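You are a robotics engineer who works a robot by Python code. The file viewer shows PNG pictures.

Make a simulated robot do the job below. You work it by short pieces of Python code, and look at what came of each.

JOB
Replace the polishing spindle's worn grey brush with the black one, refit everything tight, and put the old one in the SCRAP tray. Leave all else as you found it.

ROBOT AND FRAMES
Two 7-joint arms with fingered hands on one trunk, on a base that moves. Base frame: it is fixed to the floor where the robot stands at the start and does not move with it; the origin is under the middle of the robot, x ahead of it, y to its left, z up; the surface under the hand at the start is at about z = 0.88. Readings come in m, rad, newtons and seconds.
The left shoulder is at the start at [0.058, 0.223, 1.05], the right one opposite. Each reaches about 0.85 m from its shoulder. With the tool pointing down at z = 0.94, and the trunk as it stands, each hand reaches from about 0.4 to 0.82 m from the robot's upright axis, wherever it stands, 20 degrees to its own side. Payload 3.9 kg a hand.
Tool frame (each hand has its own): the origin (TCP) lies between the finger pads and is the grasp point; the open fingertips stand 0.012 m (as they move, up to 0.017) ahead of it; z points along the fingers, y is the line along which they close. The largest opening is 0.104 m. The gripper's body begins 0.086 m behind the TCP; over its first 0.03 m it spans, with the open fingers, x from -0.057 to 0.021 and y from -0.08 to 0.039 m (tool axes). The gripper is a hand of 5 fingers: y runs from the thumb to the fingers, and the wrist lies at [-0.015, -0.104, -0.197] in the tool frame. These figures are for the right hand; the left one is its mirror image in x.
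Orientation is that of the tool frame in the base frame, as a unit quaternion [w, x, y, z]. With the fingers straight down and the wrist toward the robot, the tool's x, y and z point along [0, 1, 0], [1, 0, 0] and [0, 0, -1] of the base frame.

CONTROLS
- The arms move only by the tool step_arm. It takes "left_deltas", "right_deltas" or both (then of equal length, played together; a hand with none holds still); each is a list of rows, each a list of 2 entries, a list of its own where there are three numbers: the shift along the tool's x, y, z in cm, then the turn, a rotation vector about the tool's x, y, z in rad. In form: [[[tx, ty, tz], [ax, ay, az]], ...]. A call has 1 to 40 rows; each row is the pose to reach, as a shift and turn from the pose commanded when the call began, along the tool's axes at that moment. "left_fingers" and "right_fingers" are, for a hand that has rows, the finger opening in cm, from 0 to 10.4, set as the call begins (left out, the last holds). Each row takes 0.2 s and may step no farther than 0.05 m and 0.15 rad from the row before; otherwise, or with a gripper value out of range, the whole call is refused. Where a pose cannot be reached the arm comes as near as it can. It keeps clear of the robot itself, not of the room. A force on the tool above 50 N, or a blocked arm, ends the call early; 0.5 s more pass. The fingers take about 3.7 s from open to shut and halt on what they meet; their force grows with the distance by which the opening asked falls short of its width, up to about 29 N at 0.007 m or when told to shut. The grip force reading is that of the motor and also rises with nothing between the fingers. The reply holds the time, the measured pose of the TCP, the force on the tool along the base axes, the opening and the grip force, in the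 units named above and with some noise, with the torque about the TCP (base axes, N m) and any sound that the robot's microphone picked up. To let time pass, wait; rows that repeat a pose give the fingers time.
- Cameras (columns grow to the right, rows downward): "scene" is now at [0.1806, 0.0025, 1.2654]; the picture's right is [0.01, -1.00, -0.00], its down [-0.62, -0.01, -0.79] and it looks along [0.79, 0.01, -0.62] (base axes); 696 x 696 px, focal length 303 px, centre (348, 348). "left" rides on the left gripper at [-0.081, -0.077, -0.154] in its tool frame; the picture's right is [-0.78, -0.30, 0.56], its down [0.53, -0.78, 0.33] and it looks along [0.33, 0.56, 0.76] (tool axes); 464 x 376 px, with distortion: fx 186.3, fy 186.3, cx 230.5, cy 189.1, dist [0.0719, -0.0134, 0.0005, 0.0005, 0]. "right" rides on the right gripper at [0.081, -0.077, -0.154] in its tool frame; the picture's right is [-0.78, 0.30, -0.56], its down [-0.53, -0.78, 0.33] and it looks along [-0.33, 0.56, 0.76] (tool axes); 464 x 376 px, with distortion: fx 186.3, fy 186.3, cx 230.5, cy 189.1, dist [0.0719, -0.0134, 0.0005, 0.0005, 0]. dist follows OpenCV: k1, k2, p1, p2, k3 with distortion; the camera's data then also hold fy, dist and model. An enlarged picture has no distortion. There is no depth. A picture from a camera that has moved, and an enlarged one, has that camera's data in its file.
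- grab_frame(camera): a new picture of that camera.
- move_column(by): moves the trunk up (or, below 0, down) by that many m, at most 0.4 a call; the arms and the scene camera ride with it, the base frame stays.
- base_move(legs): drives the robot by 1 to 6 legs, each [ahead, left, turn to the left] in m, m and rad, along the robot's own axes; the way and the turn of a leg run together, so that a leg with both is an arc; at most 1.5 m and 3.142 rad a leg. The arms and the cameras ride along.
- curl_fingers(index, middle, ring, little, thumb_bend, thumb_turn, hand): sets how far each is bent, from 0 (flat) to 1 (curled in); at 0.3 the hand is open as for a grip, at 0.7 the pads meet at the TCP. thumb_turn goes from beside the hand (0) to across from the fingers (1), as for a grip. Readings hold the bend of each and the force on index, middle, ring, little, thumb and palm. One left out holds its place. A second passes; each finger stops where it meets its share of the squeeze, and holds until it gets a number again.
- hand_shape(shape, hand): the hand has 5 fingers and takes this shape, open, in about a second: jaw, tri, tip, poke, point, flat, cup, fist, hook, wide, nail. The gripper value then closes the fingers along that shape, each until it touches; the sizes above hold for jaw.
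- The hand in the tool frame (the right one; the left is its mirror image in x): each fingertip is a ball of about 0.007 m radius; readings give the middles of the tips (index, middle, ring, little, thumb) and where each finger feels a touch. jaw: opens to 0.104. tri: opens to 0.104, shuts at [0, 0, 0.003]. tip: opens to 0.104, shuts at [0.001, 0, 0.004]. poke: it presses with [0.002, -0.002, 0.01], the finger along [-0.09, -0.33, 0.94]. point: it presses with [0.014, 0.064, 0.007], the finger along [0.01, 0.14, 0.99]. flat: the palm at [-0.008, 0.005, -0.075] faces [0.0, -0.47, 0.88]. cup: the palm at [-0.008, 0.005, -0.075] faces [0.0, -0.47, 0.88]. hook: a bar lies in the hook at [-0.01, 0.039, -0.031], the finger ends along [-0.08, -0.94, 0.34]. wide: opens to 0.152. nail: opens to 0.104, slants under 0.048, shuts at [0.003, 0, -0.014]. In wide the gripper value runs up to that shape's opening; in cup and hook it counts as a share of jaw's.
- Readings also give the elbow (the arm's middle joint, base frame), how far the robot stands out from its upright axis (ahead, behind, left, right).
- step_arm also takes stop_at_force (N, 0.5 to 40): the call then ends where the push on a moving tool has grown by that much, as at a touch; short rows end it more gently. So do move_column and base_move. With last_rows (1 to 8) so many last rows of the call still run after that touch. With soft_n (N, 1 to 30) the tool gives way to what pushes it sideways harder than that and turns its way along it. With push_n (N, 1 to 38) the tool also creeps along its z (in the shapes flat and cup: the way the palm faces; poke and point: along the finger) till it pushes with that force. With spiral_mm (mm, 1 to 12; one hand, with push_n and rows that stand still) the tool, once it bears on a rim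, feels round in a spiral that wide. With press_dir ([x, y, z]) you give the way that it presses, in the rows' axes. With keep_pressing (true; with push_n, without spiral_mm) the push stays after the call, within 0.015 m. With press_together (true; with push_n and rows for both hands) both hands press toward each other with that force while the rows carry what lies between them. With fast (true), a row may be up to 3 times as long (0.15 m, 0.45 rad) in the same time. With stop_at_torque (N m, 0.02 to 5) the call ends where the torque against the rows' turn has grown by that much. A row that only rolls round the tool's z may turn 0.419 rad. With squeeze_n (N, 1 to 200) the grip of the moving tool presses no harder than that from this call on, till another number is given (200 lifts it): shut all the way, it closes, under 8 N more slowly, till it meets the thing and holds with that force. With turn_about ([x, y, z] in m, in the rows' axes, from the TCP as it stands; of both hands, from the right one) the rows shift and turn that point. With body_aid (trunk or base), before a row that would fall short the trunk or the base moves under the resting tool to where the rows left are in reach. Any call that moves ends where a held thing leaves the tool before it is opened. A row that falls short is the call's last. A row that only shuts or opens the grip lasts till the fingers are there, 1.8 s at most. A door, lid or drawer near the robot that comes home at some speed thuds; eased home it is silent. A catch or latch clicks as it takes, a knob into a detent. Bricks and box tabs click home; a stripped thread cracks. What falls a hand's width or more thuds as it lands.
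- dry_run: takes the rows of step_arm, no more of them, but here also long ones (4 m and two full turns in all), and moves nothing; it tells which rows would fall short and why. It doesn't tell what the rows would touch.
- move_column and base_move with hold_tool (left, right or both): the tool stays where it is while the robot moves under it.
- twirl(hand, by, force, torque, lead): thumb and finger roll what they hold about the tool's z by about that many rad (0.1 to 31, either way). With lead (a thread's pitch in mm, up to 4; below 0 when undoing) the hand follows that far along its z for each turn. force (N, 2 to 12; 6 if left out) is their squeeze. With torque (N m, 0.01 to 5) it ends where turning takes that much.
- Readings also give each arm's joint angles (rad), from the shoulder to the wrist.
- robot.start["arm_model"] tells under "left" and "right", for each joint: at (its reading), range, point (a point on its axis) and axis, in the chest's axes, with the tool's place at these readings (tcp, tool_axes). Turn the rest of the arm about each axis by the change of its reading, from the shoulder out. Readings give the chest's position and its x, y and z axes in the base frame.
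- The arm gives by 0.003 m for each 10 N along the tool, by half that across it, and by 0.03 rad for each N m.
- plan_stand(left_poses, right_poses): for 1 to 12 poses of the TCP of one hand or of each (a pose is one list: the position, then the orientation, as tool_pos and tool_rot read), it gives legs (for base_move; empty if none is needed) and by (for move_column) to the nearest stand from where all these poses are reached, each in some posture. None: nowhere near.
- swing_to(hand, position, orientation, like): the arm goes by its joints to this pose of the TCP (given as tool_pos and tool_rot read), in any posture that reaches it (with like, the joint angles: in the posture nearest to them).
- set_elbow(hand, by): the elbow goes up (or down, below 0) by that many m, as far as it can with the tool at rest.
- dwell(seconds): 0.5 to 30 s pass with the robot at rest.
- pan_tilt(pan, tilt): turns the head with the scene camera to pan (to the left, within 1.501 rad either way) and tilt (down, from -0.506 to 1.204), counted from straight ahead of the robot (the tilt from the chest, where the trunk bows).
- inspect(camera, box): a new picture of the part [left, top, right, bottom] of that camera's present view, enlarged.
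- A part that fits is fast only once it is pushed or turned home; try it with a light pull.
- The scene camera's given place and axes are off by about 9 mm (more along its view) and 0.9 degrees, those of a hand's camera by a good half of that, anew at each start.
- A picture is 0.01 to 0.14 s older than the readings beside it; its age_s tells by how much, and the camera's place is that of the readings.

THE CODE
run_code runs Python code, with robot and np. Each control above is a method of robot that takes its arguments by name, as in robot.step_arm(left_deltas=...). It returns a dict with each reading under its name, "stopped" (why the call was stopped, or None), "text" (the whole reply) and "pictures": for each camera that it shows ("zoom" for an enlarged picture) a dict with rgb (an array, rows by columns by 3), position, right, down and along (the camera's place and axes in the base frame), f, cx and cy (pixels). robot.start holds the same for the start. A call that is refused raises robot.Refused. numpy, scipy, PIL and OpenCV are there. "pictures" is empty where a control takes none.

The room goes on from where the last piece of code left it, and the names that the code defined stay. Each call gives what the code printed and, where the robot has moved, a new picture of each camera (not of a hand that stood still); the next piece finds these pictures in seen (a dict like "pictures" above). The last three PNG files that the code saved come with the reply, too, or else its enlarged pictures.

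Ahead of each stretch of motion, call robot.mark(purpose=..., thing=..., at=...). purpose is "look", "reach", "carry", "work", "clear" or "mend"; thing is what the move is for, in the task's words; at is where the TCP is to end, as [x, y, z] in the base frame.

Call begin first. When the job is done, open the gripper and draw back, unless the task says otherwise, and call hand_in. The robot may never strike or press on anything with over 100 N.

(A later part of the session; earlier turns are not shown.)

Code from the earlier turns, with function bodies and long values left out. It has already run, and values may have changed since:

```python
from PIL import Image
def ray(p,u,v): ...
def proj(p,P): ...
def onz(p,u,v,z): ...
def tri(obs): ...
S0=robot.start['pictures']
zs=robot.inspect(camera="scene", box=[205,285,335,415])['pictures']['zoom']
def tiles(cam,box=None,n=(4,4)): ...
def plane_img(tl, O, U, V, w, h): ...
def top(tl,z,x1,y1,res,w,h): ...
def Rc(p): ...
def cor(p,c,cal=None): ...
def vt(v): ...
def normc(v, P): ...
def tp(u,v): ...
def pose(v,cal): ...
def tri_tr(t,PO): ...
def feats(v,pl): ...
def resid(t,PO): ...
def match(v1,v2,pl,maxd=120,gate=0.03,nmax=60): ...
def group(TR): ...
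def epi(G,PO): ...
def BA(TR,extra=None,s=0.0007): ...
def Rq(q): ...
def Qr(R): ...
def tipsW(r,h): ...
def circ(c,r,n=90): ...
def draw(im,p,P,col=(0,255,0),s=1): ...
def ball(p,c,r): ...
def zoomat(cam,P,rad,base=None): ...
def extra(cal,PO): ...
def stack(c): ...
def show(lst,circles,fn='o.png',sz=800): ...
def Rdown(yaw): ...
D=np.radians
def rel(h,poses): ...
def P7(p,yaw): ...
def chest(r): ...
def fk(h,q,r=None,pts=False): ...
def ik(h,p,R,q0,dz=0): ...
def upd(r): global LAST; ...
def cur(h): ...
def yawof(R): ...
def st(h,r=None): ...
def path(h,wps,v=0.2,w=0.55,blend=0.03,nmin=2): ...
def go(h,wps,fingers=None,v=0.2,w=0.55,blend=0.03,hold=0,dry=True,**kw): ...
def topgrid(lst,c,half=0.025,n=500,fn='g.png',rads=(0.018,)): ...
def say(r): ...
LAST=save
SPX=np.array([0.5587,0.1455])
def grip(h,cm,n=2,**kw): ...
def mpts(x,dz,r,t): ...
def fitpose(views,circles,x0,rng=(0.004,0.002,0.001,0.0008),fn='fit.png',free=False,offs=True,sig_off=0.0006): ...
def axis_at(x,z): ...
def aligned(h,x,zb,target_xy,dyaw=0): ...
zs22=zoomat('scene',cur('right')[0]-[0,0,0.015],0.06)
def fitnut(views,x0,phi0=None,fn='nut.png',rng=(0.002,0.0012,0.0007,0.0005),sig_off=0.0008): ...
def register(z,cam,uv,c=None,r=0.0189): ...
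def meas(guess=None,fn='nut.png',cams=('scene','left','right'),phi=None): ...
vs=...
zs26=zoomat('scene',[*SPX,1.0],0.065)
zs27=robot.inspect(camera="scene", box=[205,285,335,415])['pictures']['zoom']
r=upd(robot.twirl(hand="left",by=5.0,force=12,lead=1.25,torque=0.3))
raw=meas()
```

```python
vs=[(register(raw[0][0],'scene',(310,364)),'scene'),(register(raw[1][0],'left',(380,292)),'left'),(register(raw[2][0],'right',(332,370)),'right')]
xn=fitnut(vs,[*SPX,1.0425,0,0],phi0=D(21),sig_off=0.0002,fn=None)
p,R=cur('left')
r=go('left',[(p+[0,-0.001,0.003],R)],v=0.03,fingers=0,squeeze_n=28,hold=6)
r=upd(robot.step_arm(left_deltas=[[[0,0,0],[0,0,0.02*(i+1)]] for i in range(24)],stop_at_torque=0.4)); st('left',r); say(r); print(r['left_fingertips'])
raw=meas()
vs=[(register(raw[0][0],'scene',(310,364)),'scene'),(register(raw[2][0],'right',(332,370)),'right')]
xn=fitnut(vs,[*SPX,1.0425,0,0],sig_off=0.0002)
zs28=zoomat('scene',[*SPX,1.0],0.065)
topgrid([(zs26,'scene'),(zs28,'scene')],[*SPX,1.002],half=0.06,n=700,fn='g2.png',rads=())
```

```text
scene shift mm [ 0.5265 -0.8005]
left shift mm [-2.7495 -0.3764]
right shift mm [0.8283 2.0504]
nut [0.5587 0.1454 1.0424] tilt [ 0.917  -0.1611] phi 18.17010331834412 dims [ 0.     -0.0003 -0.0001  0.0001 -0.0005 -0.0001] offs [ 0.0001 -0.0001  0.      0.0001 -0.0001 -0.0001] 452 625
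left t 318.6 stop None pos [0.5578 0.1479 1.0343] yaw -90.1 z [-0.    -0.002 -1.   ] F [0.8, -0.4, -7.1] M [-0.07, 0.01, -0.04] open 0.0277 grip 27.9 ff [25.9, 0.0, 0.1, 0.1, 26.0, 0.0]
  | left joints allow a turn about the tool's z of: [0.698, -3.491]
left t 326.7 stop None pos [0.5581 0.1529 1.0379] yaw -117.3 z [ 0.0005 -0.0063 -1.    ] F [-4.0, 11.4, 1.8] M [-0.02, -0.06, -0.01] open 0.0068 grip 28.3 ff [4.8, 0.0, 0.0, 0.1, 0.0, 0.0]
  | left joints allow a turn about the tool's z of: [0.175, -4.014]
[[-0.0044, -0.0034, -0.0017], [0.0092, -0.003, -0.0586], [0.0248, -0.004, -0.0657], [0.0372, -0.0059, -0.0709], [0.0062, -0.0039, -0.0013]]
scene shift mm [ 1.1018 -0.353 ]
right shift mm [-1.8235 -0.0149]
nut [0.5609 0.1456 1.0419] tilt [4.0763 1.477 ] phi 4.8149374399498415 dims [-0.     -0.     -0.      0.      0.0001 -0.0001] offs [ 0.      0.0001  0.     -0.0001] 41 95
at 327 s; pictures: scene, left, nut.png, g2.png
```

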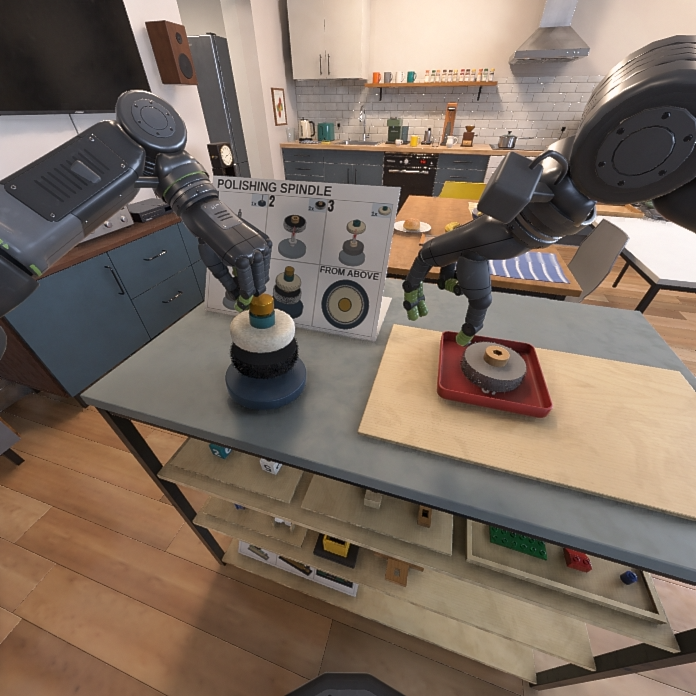

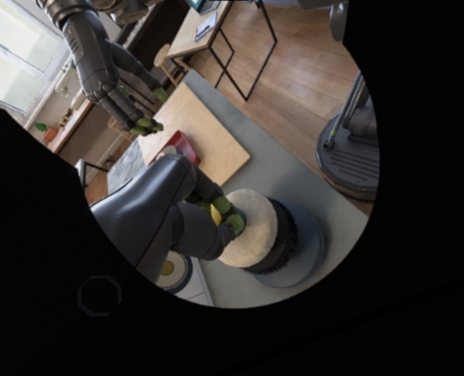

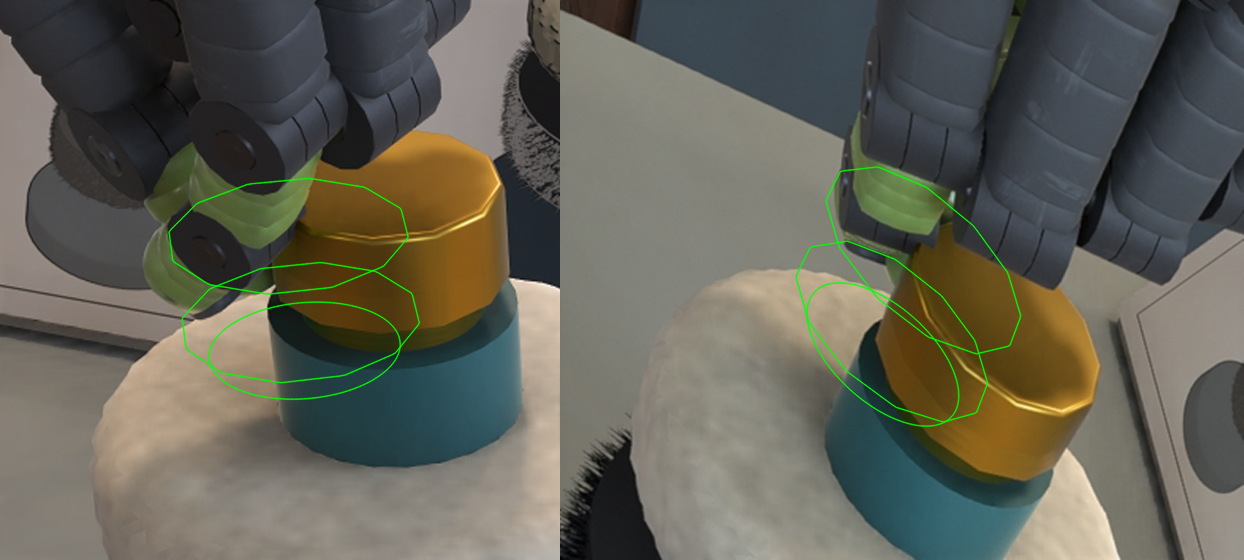

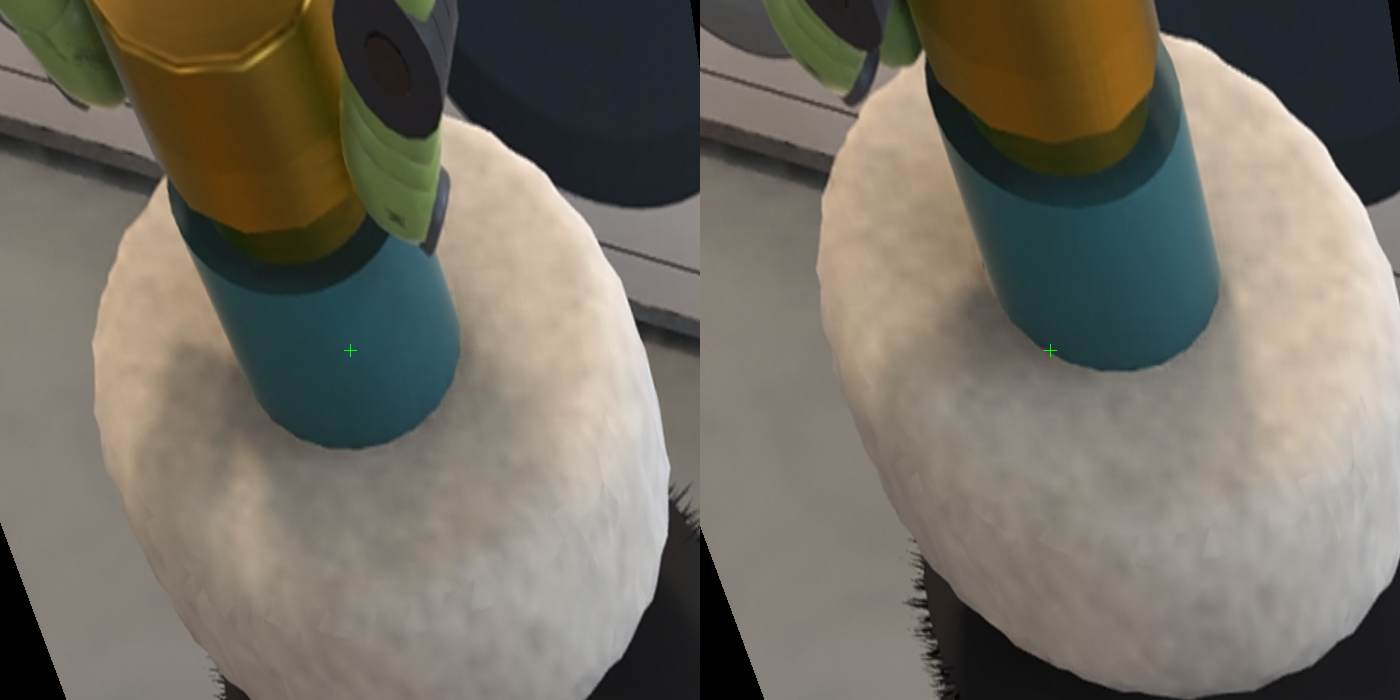

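```python
print(r['text'])
zs29=zoomat('scene',[*SPX,0.98],0.12); zr29=zoomat('right',[*SPX,0.98],0.12)
show([(zs29,'scene'),(zr29,'right')],[circ([*SPX,0.88],0.068),circ([*SPX,1.0425],0.018)])
print(tipsW(LAST,'left'))
print(tri([(cor(raw[0][0],'scene'),385*696/560,185*696/560),(cor(raw[2][0],'right'),440*380/560,312*380/560)]))
```

```text
t: 326.7
left_tool_pos: [0.5581, 0.1529, 1.0379]
left_tool_rot: [0.003, 0.972, -0.236, 0.001]
left_contact_force: [-4.0, 11.4, 1.8]
left_moment: [-0.02, -0.06, -0.01]
left_opening: 0.0068
left_grasp_force: 28.3
left_shape: tip
left_bend: [0.75, 1.0, 1.0, 1.0, 0.68, 1.0]
left_finger forces: [4.8, 0.0, 0.0, 0.1, 0.0, 0.0]
left_fingertips: [[-0.0044, -0.0034, -0.0017], [0.0092, -0.003, -0.0586], [0.0248, -0.004, -0.0657], [0.0372, -0.0059, -0.0709], [0.0062, -0.0039, -0.0013]]
left_touch: [[0.0017, 0.0105, -0.0124], -, -, -, -]
left_joint angles: [1.984, 0.433, -1.405, 0.866, 2.251, -1.861, -1.377]
left_elbow: [0.3534, 0.3434, 1.1315]
right_tool_pos: [0.4904, -0.1109, 1.0603]
right_tool_rot: [0.003, 0.453, 0.891, -0.005]
right_contact_force: [0.5, 0.0, -0.9]
right_moment: [0.0, -0.04, 0.0]
right_opening: 0.0556
right_grasp_force: 0.1
right_shape: tri
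right_bend: [0.48, 0.48, 0.95, 0.96, 0.49, 1.0]
right_finger forces: [0.0, 0.0, 0.0, 0.0, 0.0, 0.0]
right_fingertips: [[0.009, 0.0348, 0.0035], [-0.0094, 0.0348, 0.0038], [-0.0253, -0.0067, -0.0552], [-0.0363, -0.0075, -0.0619], [-0.0001, -0.0356, 0.0029]]
right_joint angles: [2.091, 0.768, -1.356, 1.847, -1.504, 1.377, -2.623]
right_elbow: [0.2887, -0.4351, 1.1461]
left joints allow a turn about the tool's z of: [0.175, -4.014]
trunk travel left (down, up): [-0.179, 0.213]
robot x, y, heading: [0.0004, 0.0018, -0.002]
stands out: [0.677, 0.422, 0.414, 0.505]
chest position: [0.0194, 0.0019, 1.0597]
chest axes: [[0.9865, -0.0001, -0.164], [-0.0002, 1.0, -0.0021], [0.164, 0.0021, 0.9865]]
head pan, tilt: [0.014, 0.494]
[[0.5557 0.1579 1.0396]
 [0.5676 0.1517 1.0965]
 [0.5819 0.1455 1.1037]
 [0.5938 0.1415 1.1089]
 [0.5654 0.1535 1.0392]]
(array([0.5621, 0.1284, 1.049 ]), [0.0008, 0.0008])
at 327 s; pictures: o.png
```

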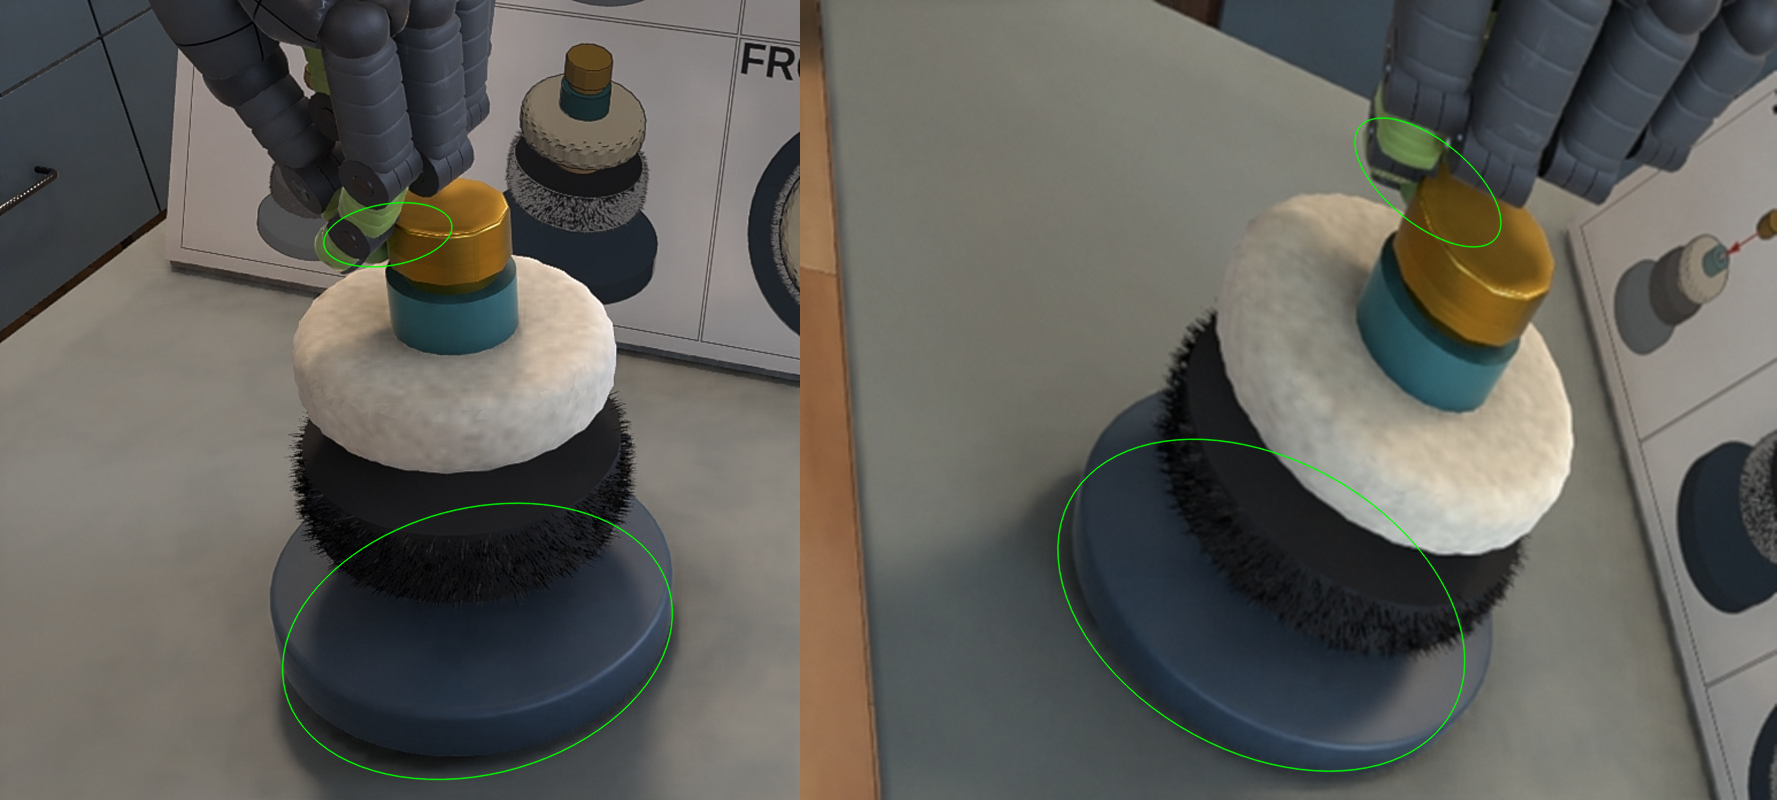

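```python
p,R=cur('left')
robot.mark(purpose="mend",thing="let the tilted spindle settle back on its base",at=list(map(float,p+[-0.006,0.028,-0.004])))
r=go('left',[(p+[-0.006,0.028,-0.004],R)],v=0.01)
zs30=zoomat('scene',[*SPX,0.98],0.12); zr30=zoomat('right',[*SPX,0.98],0.12)
show([(zs30,'scene'),(zr30,'right')],[circ([*SPX,0.88],0.068),circ([*SPX,1.0425],0.018)])
print(r['left_fingertips'])
raw=meas(cams=('scene','right'))
show(raw,[circ([*SPX,1.0425],0.0178),circ([*SPX,1.0206],0.019)],fn='o2.png',sz=560)
zs31=zoomat('scene',[*SPX,1.0],0.065)
topgrid([(zs26,'scene'),(zs31,'scene')],[*SPX,1.002],half=0.06,n=700,fn='g2.png',rads=())
```

```text
left t 330.2 stop stopped in row 13 (left hand): the held thing left the tool; the commanded pose is now the measured one pos [0.5559 0.1703 1.035 ] yaw -117.3 z [ 0.0029 -0.0048 -1.    ] F [-1.9, 5.2, -1.5] M [-0.02, 0.02, 0.01] open 0.0003 grip 27.4 ff [0.0, 0.0, 0.1, 0.1, 0.0, 0.0]
  | left joints allow a turn about the tool's z of: [0.175, -4.189]
  | stopped in row 13 (left hand): the held thing left the tool; the commanded pose is now the measured one
[[-0.0042, -0.0075, -0.0006], [0.0088, -0.0036, -0.0475], [0.0247, -0.0064, -0.057], [0.0368, -0.0077, -0.0628], [0.0075, -0.0018, 0.0]]
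at 330 s; pictures: scene, left, o.png, o2.png, g2.png
```

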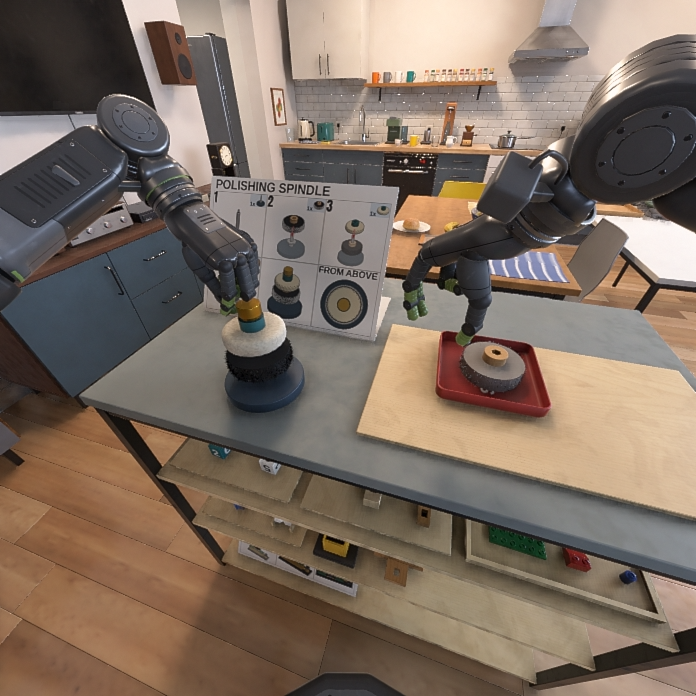

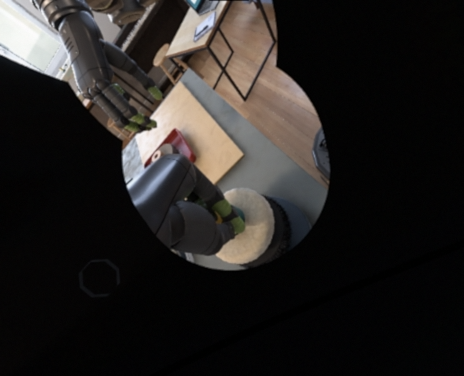

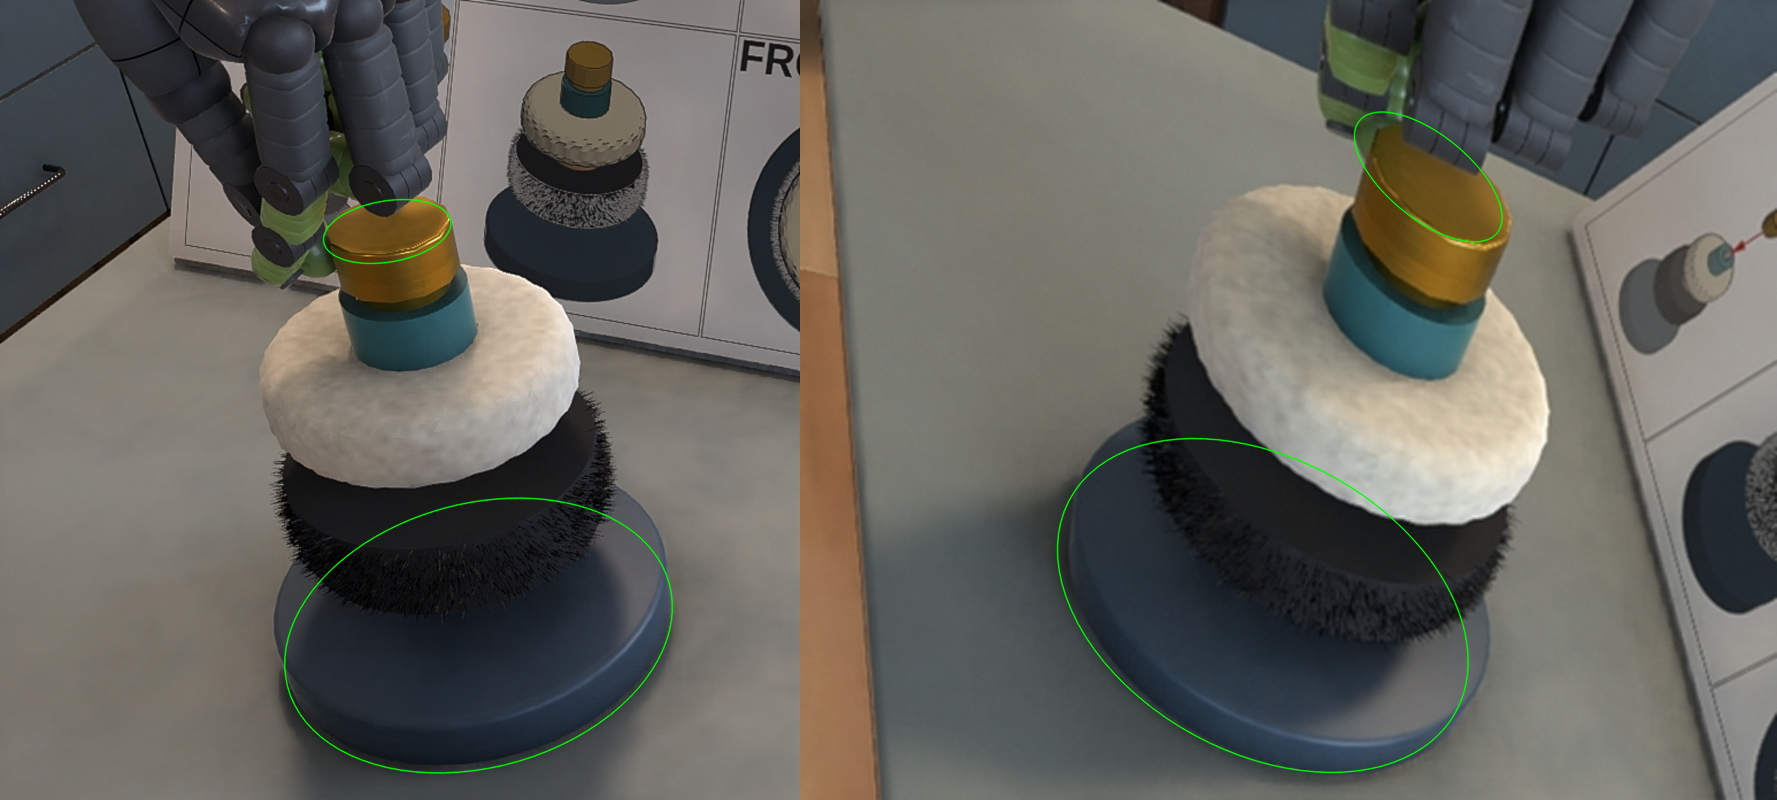

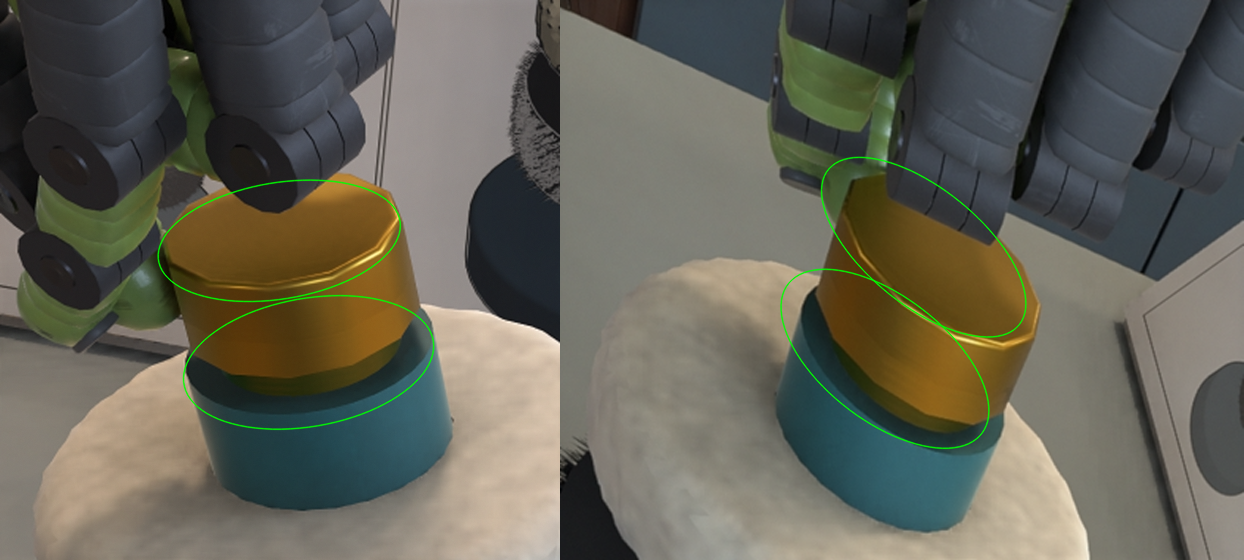

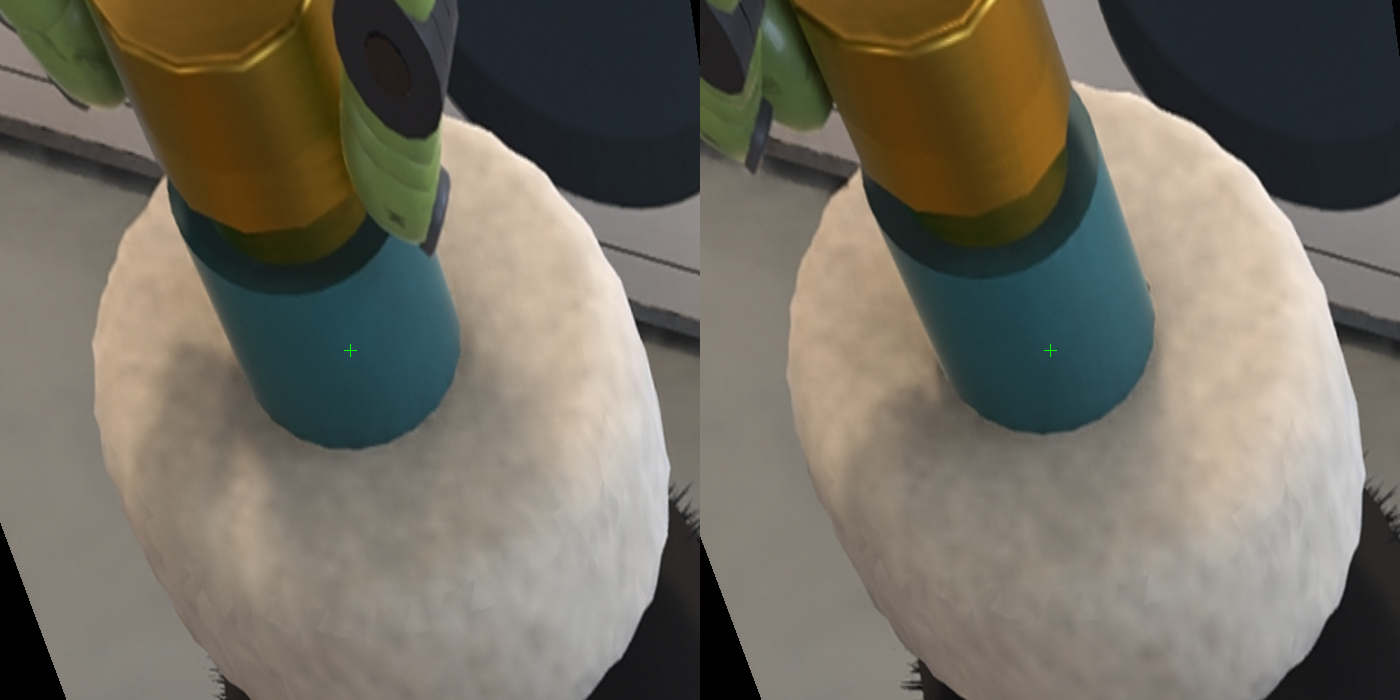

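```python
p,R=cur('left')
robot.mark(purpose="mend",thing="grip the gold nut anew with three fingers",at=[0.562,0.146,1.038])
r=go('left',[(p+[-0.003,0.014,0.004],R),(p+[-0.003,0.014,0.045],-108),([0.562,0.146,1.08],-20)],v=0.09,w=0.6,blend=0.008)
r=upd(robot.hand_shape(shape="tri",hand="left")); st('left',r); print(r['left_fingertips'])
raw=[(zoomat(c,[0.562,0.146,1.03],0.04),c) for c in ('scene','left','right')]
show(raw,[circ([0.562,0.146,1.0425],0.0178),circ([0.562,0.146,1.0206],0.019)],sz=560)
```

```text
left t 334.4 stop None pos [0.5609 0.1452 1.0777] yaw -20.1 z [-0.0002  0.0072 -1.    ] F [0.7, 0.4, -0.1] M [-0.03, 0.01, 0.01] open 0.0003 grip 3.1 ff [0.0, 0.0, 0.0, 0.0, 0.0, 0.0]
  | left joints allow a turn about the tool's z of: [1.745, -2.094]
left t 335.3 stop None pos [0.5609 0.1453 1.0776] yaw -20.1 z [-0.0023  0.0033 -1.    ] F [0.5, -0.2, 0.4] M [-0.01, 0.03, 0.02] open 0.0927 grip 0.0 ff [0.1, 0.1, 0.0, 0.0, 0.1, 0.0]
[[-0.0111, 0.0537, 0.004], [0.0082, 0.0516, 0.0046], [0.0255, -0.0063, -0.056], [0.0372, -0.0078, -0.0638], [0.0019, -0.0568, 0.002]]
at 335 s; pictures: scene, left, o.png
```

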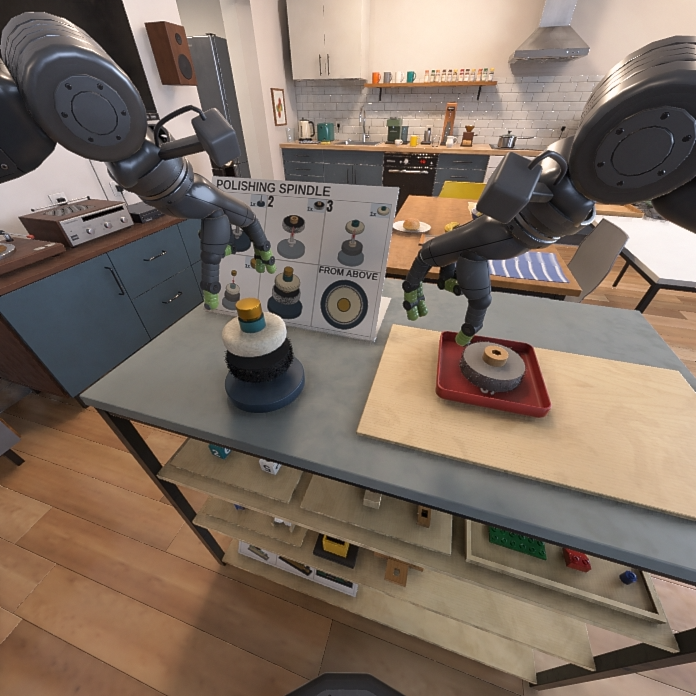

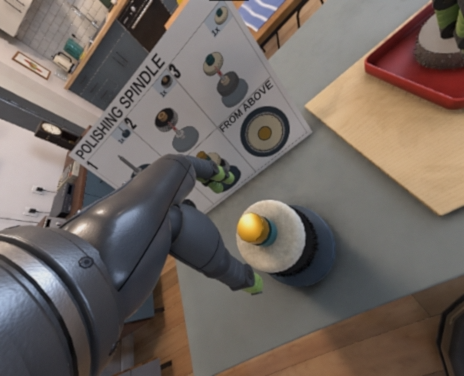

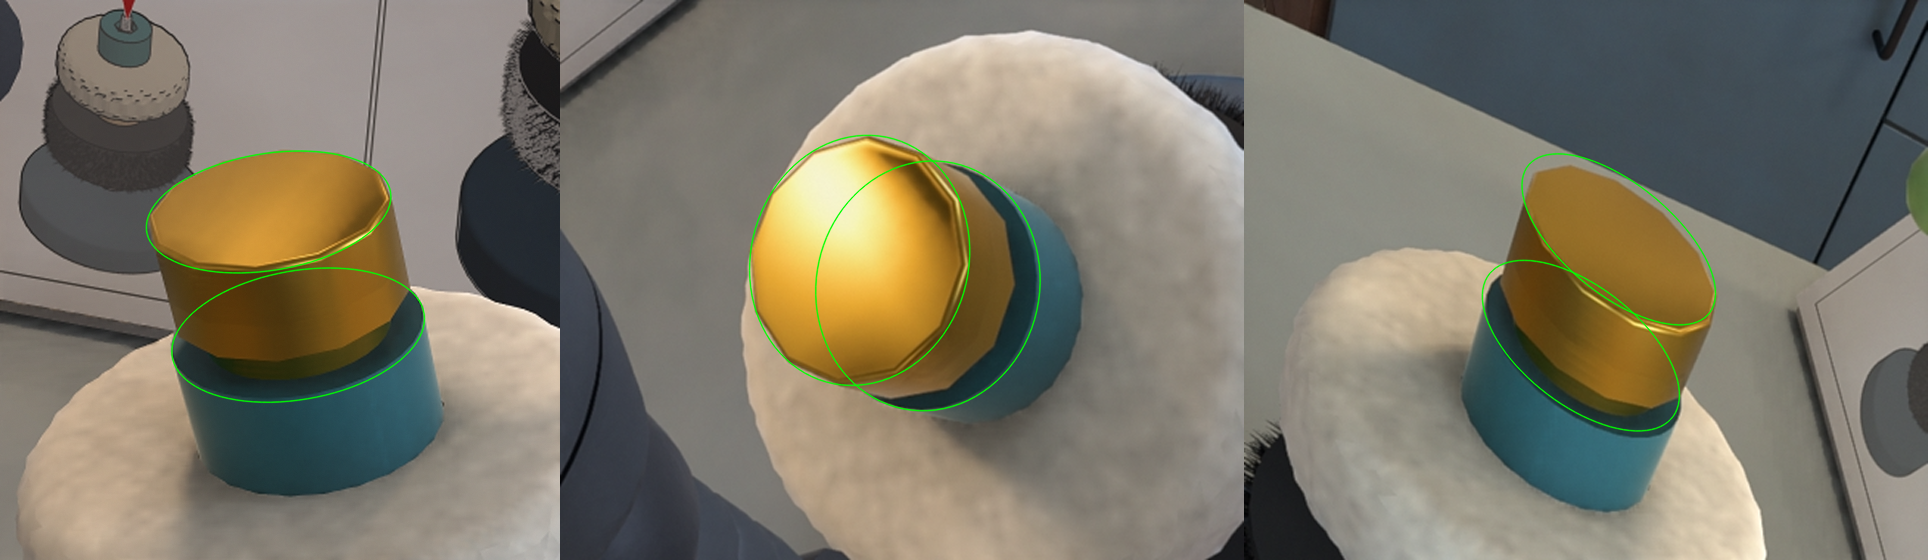

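```python
SPX=np.array([0.562,0.146])
vs=[(register(raw[0][0],'scene',None),'scene'),(register(raw[1][0],'left',None),'left'),(register(raw[2][0],'right',(338,353)),'right')]
xnA=fitnut(vs,[*SPX,1.0425,0,0],sig_off=0.0002,fn=None)
zsA=zoomat('scene',[*SPX,1.0],0.065)
r=go('left',[([0.5617,0.1460,1.0378],-20)],v=0.04,fingers=4.8)
r=grip('left',0,n=4,squeeze_n=24)
raw=meas()
show(raw,[circ([*SPX,1.0425],0.0178)],sz=560)
```

```text
scene shift mm [-0.133  -0.5558]
left shift mm [-0.4895 -0.0163]
right shift mm [0.5441 1.3803]
nut [0.562  0.146  1.0423] tilt [-0.2155 -0.2697] phi 8.17150497742313 dims [ 0.     -0.0001 -0.0001  0.0001 -0.0005 -0.0003] offs [ 0.     -0.0001  0.0001  0.0001  0.0001  0.    ] 532 685
left t 338.3 stop None pos [0.5617 0.1457 1.0382] yaw -20.1 z [-0.0011  0.0016 -1.    ] F [0.0, 1.0, -0.9] M [0.03, -0.04, 0.0] open 0.0464 grip 0.1 ff [0.1, 0.0, 0.0, 0.0, 0.0, 0.0]
  | left joints allow a turn about the tool's z of: [1.92, -2.269]
left t 340.1 stop None pos [0.5612 0.1459 1.0383] yaw -19.9 z [-0.0051  0.0038 -1.    ] F [-1.9, 0.3, 0.1] M [0.0, 0.07, 0.03] open 0.0262 grip 24.7 ff [10.6, 11.1, 0.0, 0.0, 23.8, 0.0]
  | left joints allow a turn about the tool's z of: [1.92, -2.269]
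[[-0.0092, 0.0213, 0.003], [0.0092, 0.0227, 0.0037], [0.0251, -0.0072, -0.0625], [0.0371, -0.0071, -0.0674], [0.0002, -0.0208, 0.003]] [-0.45, 0.33, -0.06]
at 340 s; pictures: scene, left, o.png
```

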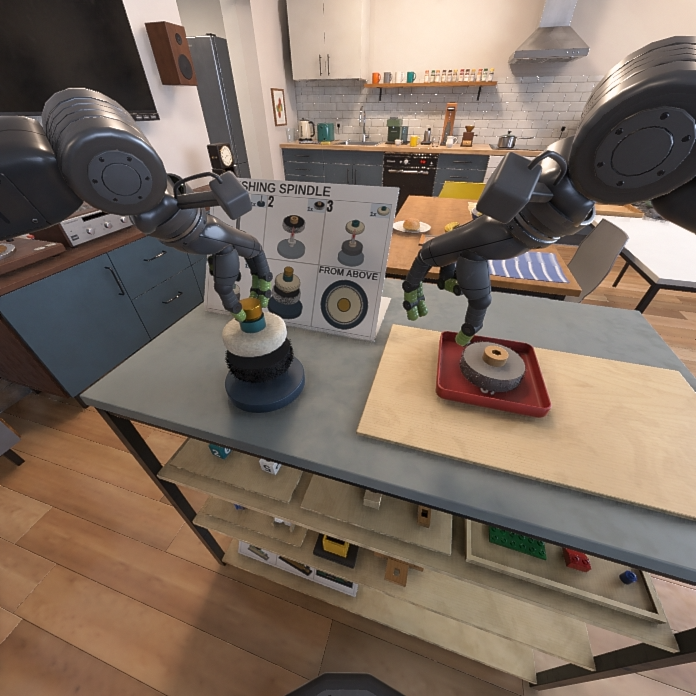

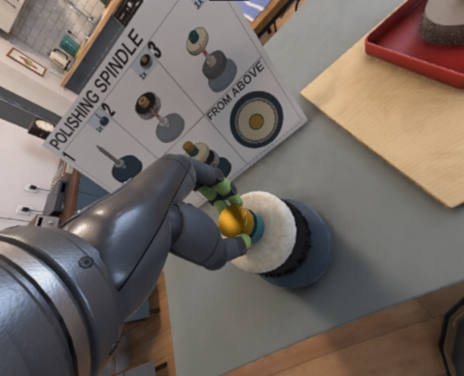

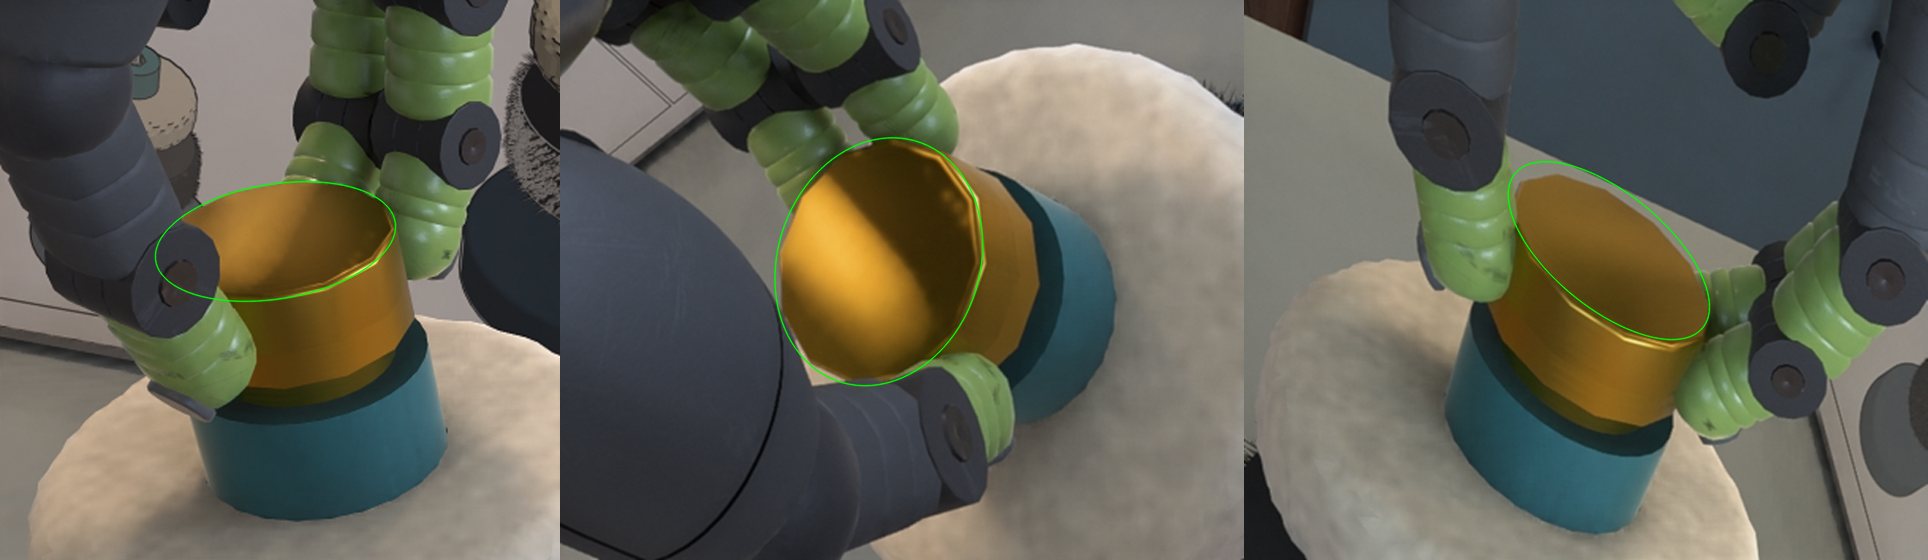

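```python
robot.mark(purpose="work",thing="tighten the gold nut",at=[0.5612,0.1459,1.0383])
r=upd(robot.step_arm(left_deltas=[[[0,0,0],[0,0,0.02*(i+1)]] for i in range(11)],stop_at_torque=0.35,stop_at_force=7)); st('left',r); say(r); print(r['left_fingertips'])
raw=meas()
vs=[(register(raw[0][0],'scene',None),'scene'),(register(raw[1][0],'left',None),'left'),(register(raw[2][0],'right',(330,366)),'right')]
xnB=fitnut(vs,[*SPX,1.0425,0,0],sig_off=0.0002)
zsB=zoomat('scene',[*SPX,1.0],0.065)
topgrid([(zsA,'scene'),(zsB,'scene')],[*SPX,1.002],half=0.06,n=700,fn='g2.png',rads=())
```

```text
left t 343.7 stop None pos [0.5614 0.1464 1.0394] yaw -31.8 z [ 0.0035  0.0019 -1.    ] F [-1.5, 2.9, 1.0] M [0.04, 0.09, 0.29] open 0.0258 grip 23.9 ff [9.6, 14.0, 0.0, 0.0, 24.7, 0.1]
  | left joints allow a turn about the tool's z of: [1.745, -2.618]
[[-0.0092, 0.0213, 0.003], [0.0102, 0.0202, 0.0039], [0.0252, -0.0043, -0.0657], [0.0364, -0.0043, -0.0707], [-0.0036, -0.0211, 0.0029]]
scene shift mm [-0.0437 -0.4696]
left shift mm [-2.0051 -0.8773]
right shift mm [0.4617 1.4353]
nut [0.562  0.1458 1.0424] tilt [0.326  0.0466] phi 8.019091010984027 dims [ 0.     -0.0003 -0.0002  0.0002 -0.0005 -0.0002] offs [-0.     -0.0001  0.0001  0.      0.     -0.0001] 531 628
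at 344 s; pictures: scene, left, nut.png, g2.png
```

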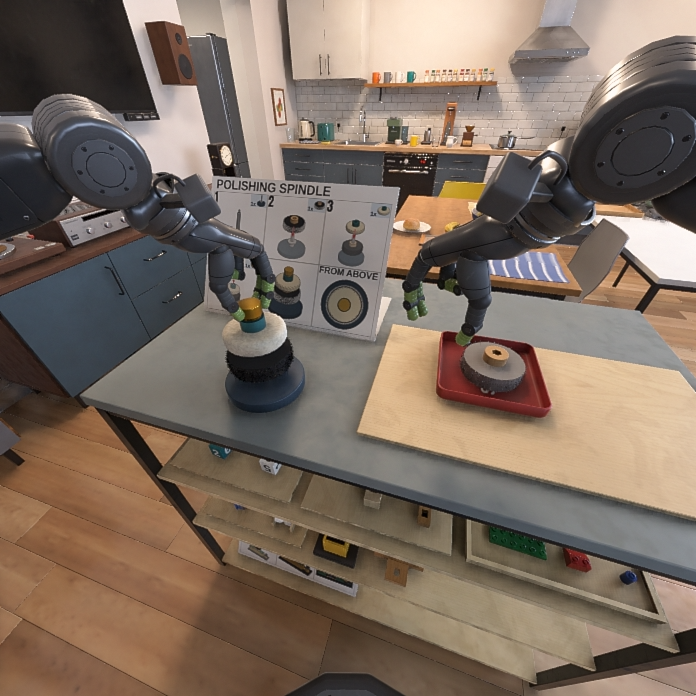

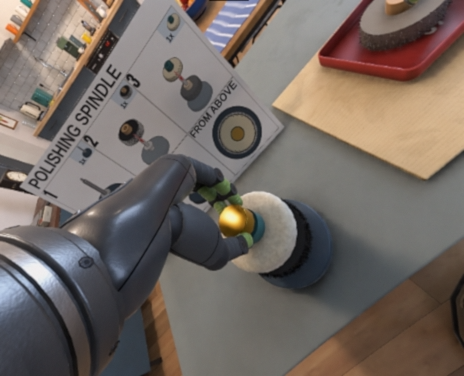

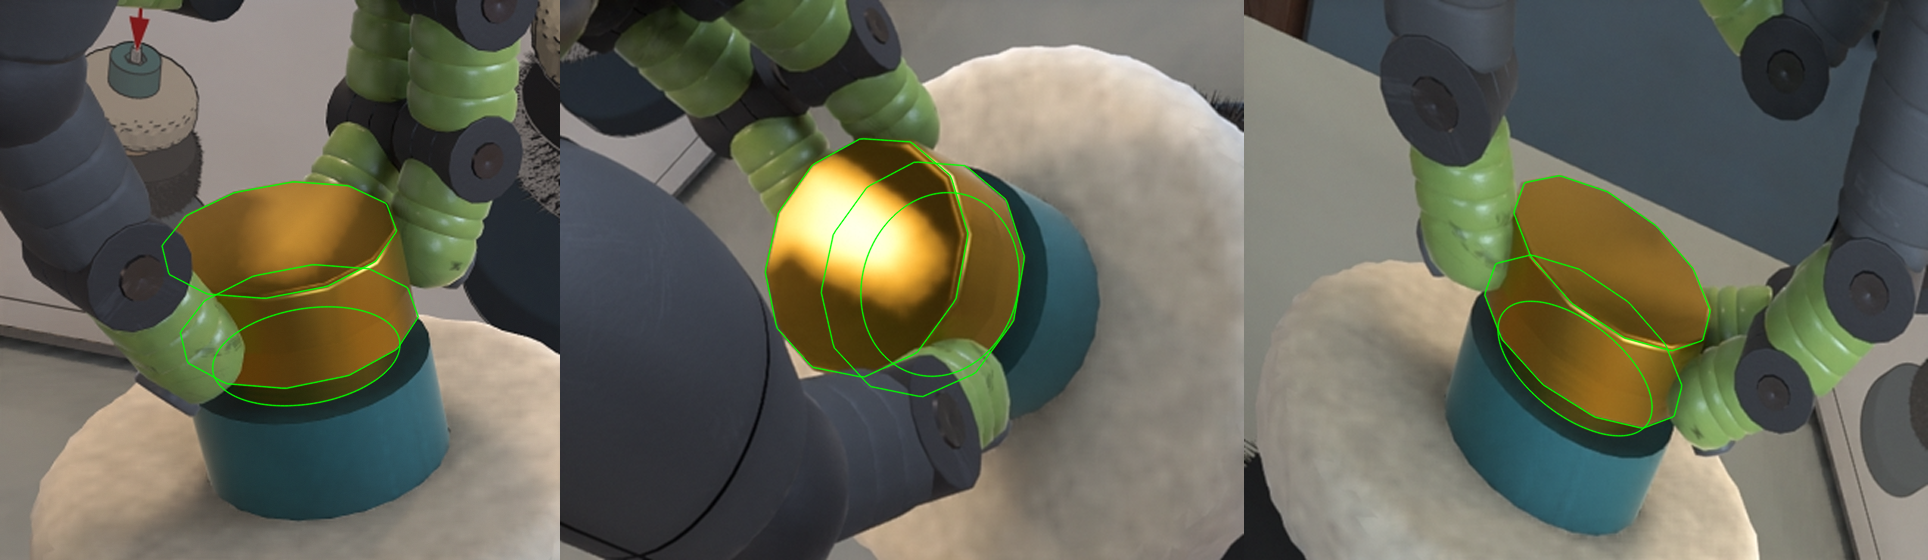

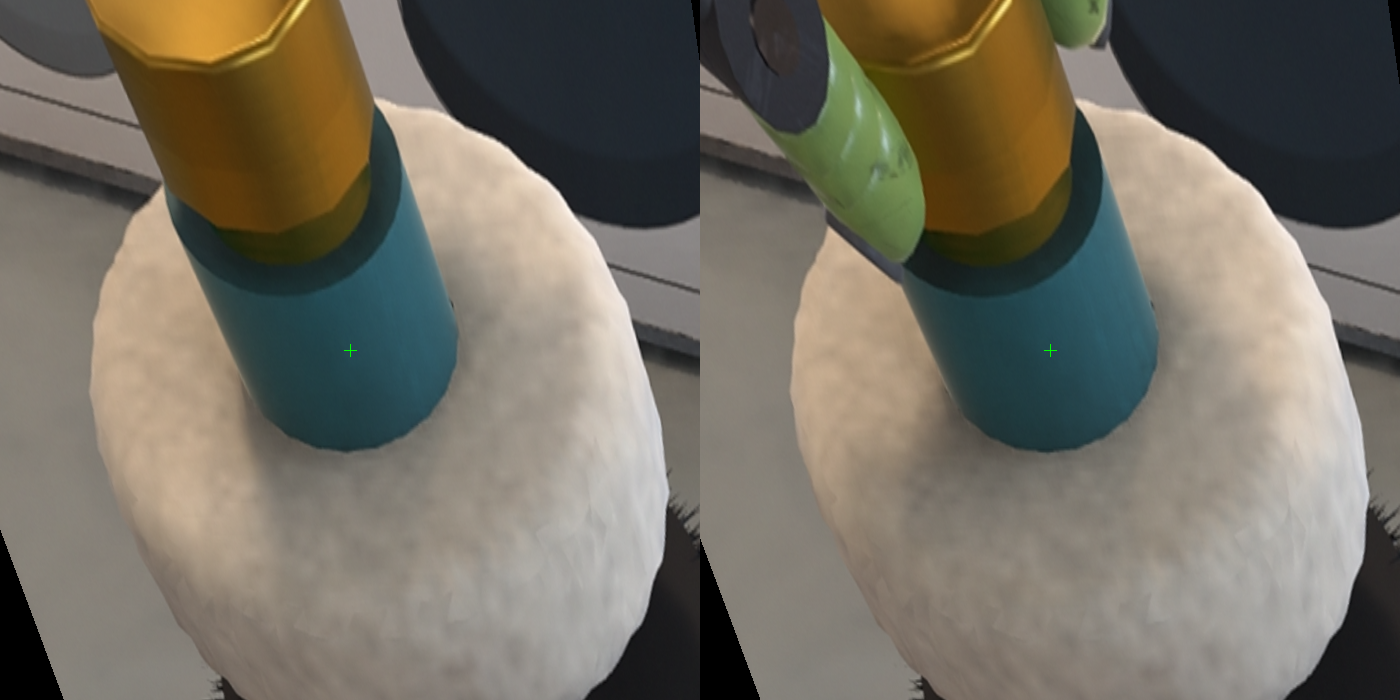

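```python
robot.mark(purpose="clear",thing="the tightened gold nut",at=[0.50,0.33,1.07])
r=grip('left',6.0,n=1)
p,R=cur('left')
r=go('left',[(p+[0,0,0.045],-30),([0.50,0.33,1.07],-15)],v=0.15,blend=0.02)
print(r['left_fingertips']); st('right')
z1=robot.inspect(camera="scene", box=[205,285,335,415])['pictures']['zoom']
z2=robot.inspect(camera="scene", box=[425,305,565,445])['pictures']['zoom']
Image.fromarray(np.hstack([zs['rgb'],z1['rgb'],z2['rgb']])).save('final.png')
raw=meas()
vs=[(register(raw[0][0],'scene',None),'scene'),(register(raw[1][0],'left',None),'left'),(register(raw[2][0],'right',(330,366)),'right')]
xnC=fitnut(vs,[*SPX,1.0425,0,0],sig_off=0.0002)
sF=robot.grab_frame(camera='scene')['pictures']['scene']
Image.fromarray(np.vstack([top([cor(q,'scene')],0.885,0.95,0.55,0.001,1200,560) for q in (S0['scene'],sF)])).save('tops.png')
```

```text
left t 345.4 stop None pos [0.5629 0.1457 1.039 ] yaw -32.4 z [ 0.0008  0.0027 -1.    ] F [-0.7, -0.3, 0.4] M [-0.01, -0.02, -0.03] open 0.0597 grip 0.0 ff [0.0, 0.1, 0.0, 0.1, 0.1, 0.0]
  | left joints allow a turn about the tool's z of: [1.745, -2.618]
[[-0.009, 0.0366, 0.0044], [0.0083, 0.0366, 0.004], [0.025, -0.0067, -0.0558], [0.0363, -0.0077, -0.0616], [0.0006, -0.039, 0.0029]] [-0.14, 0.53, -0.07]
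left t 348.7 stop None pos [0.4988 0.3288 1.0696] yaw -15.4 z [-0.0008 -0.0056 -1.    ] F [-0.6, -0.8, 0.6] M [-0.01, 0.03, -0.01] open 0.0597 grip 0.1 ff [0.1, 0.0, 0.0, 0.0, 0.0, 0.1]
  | left joints allow a turn about the tool's z of: [1.745, -2.443]
[[-0.009, 0.0366, 0.0044], [0.0083, 0.0366, 0.004], [0.0255, -0.0066, -0.0548], [0.0363, -0.0077, -0.0616], [0.0006, -0.039, 0.0029]]
right t 348.7 stop None pos [ 0.4905 -0.1126  1.0606] yaw 36.0 z [-0.0028 -0.0098 -0.9999] F [-0.5, -0.4, 0.0] M [0.01, 0.02, -0.03] open 0.0556 grip 0.0 ff [0.0, 0.1, 0.1, 0.0, 0.1, 0.1]
scene shift mm [-0.0508 -0.5494]
left shift mm [-1.1099  0.8207]
right shift mm [0.4736 1.8408]
nut [0.5618 0.1458 1.0423] tilt [ 0.4021 -0.6342] phi 8.567982365513975 dims [ 0.     -0.0001  0.      0.0001 -0.0004 -0.0003] offs [-0. -0.  0. -0. -0.  0.] 580 728
at 349 s; pictures: scene, left, nut.png, tops.png
```

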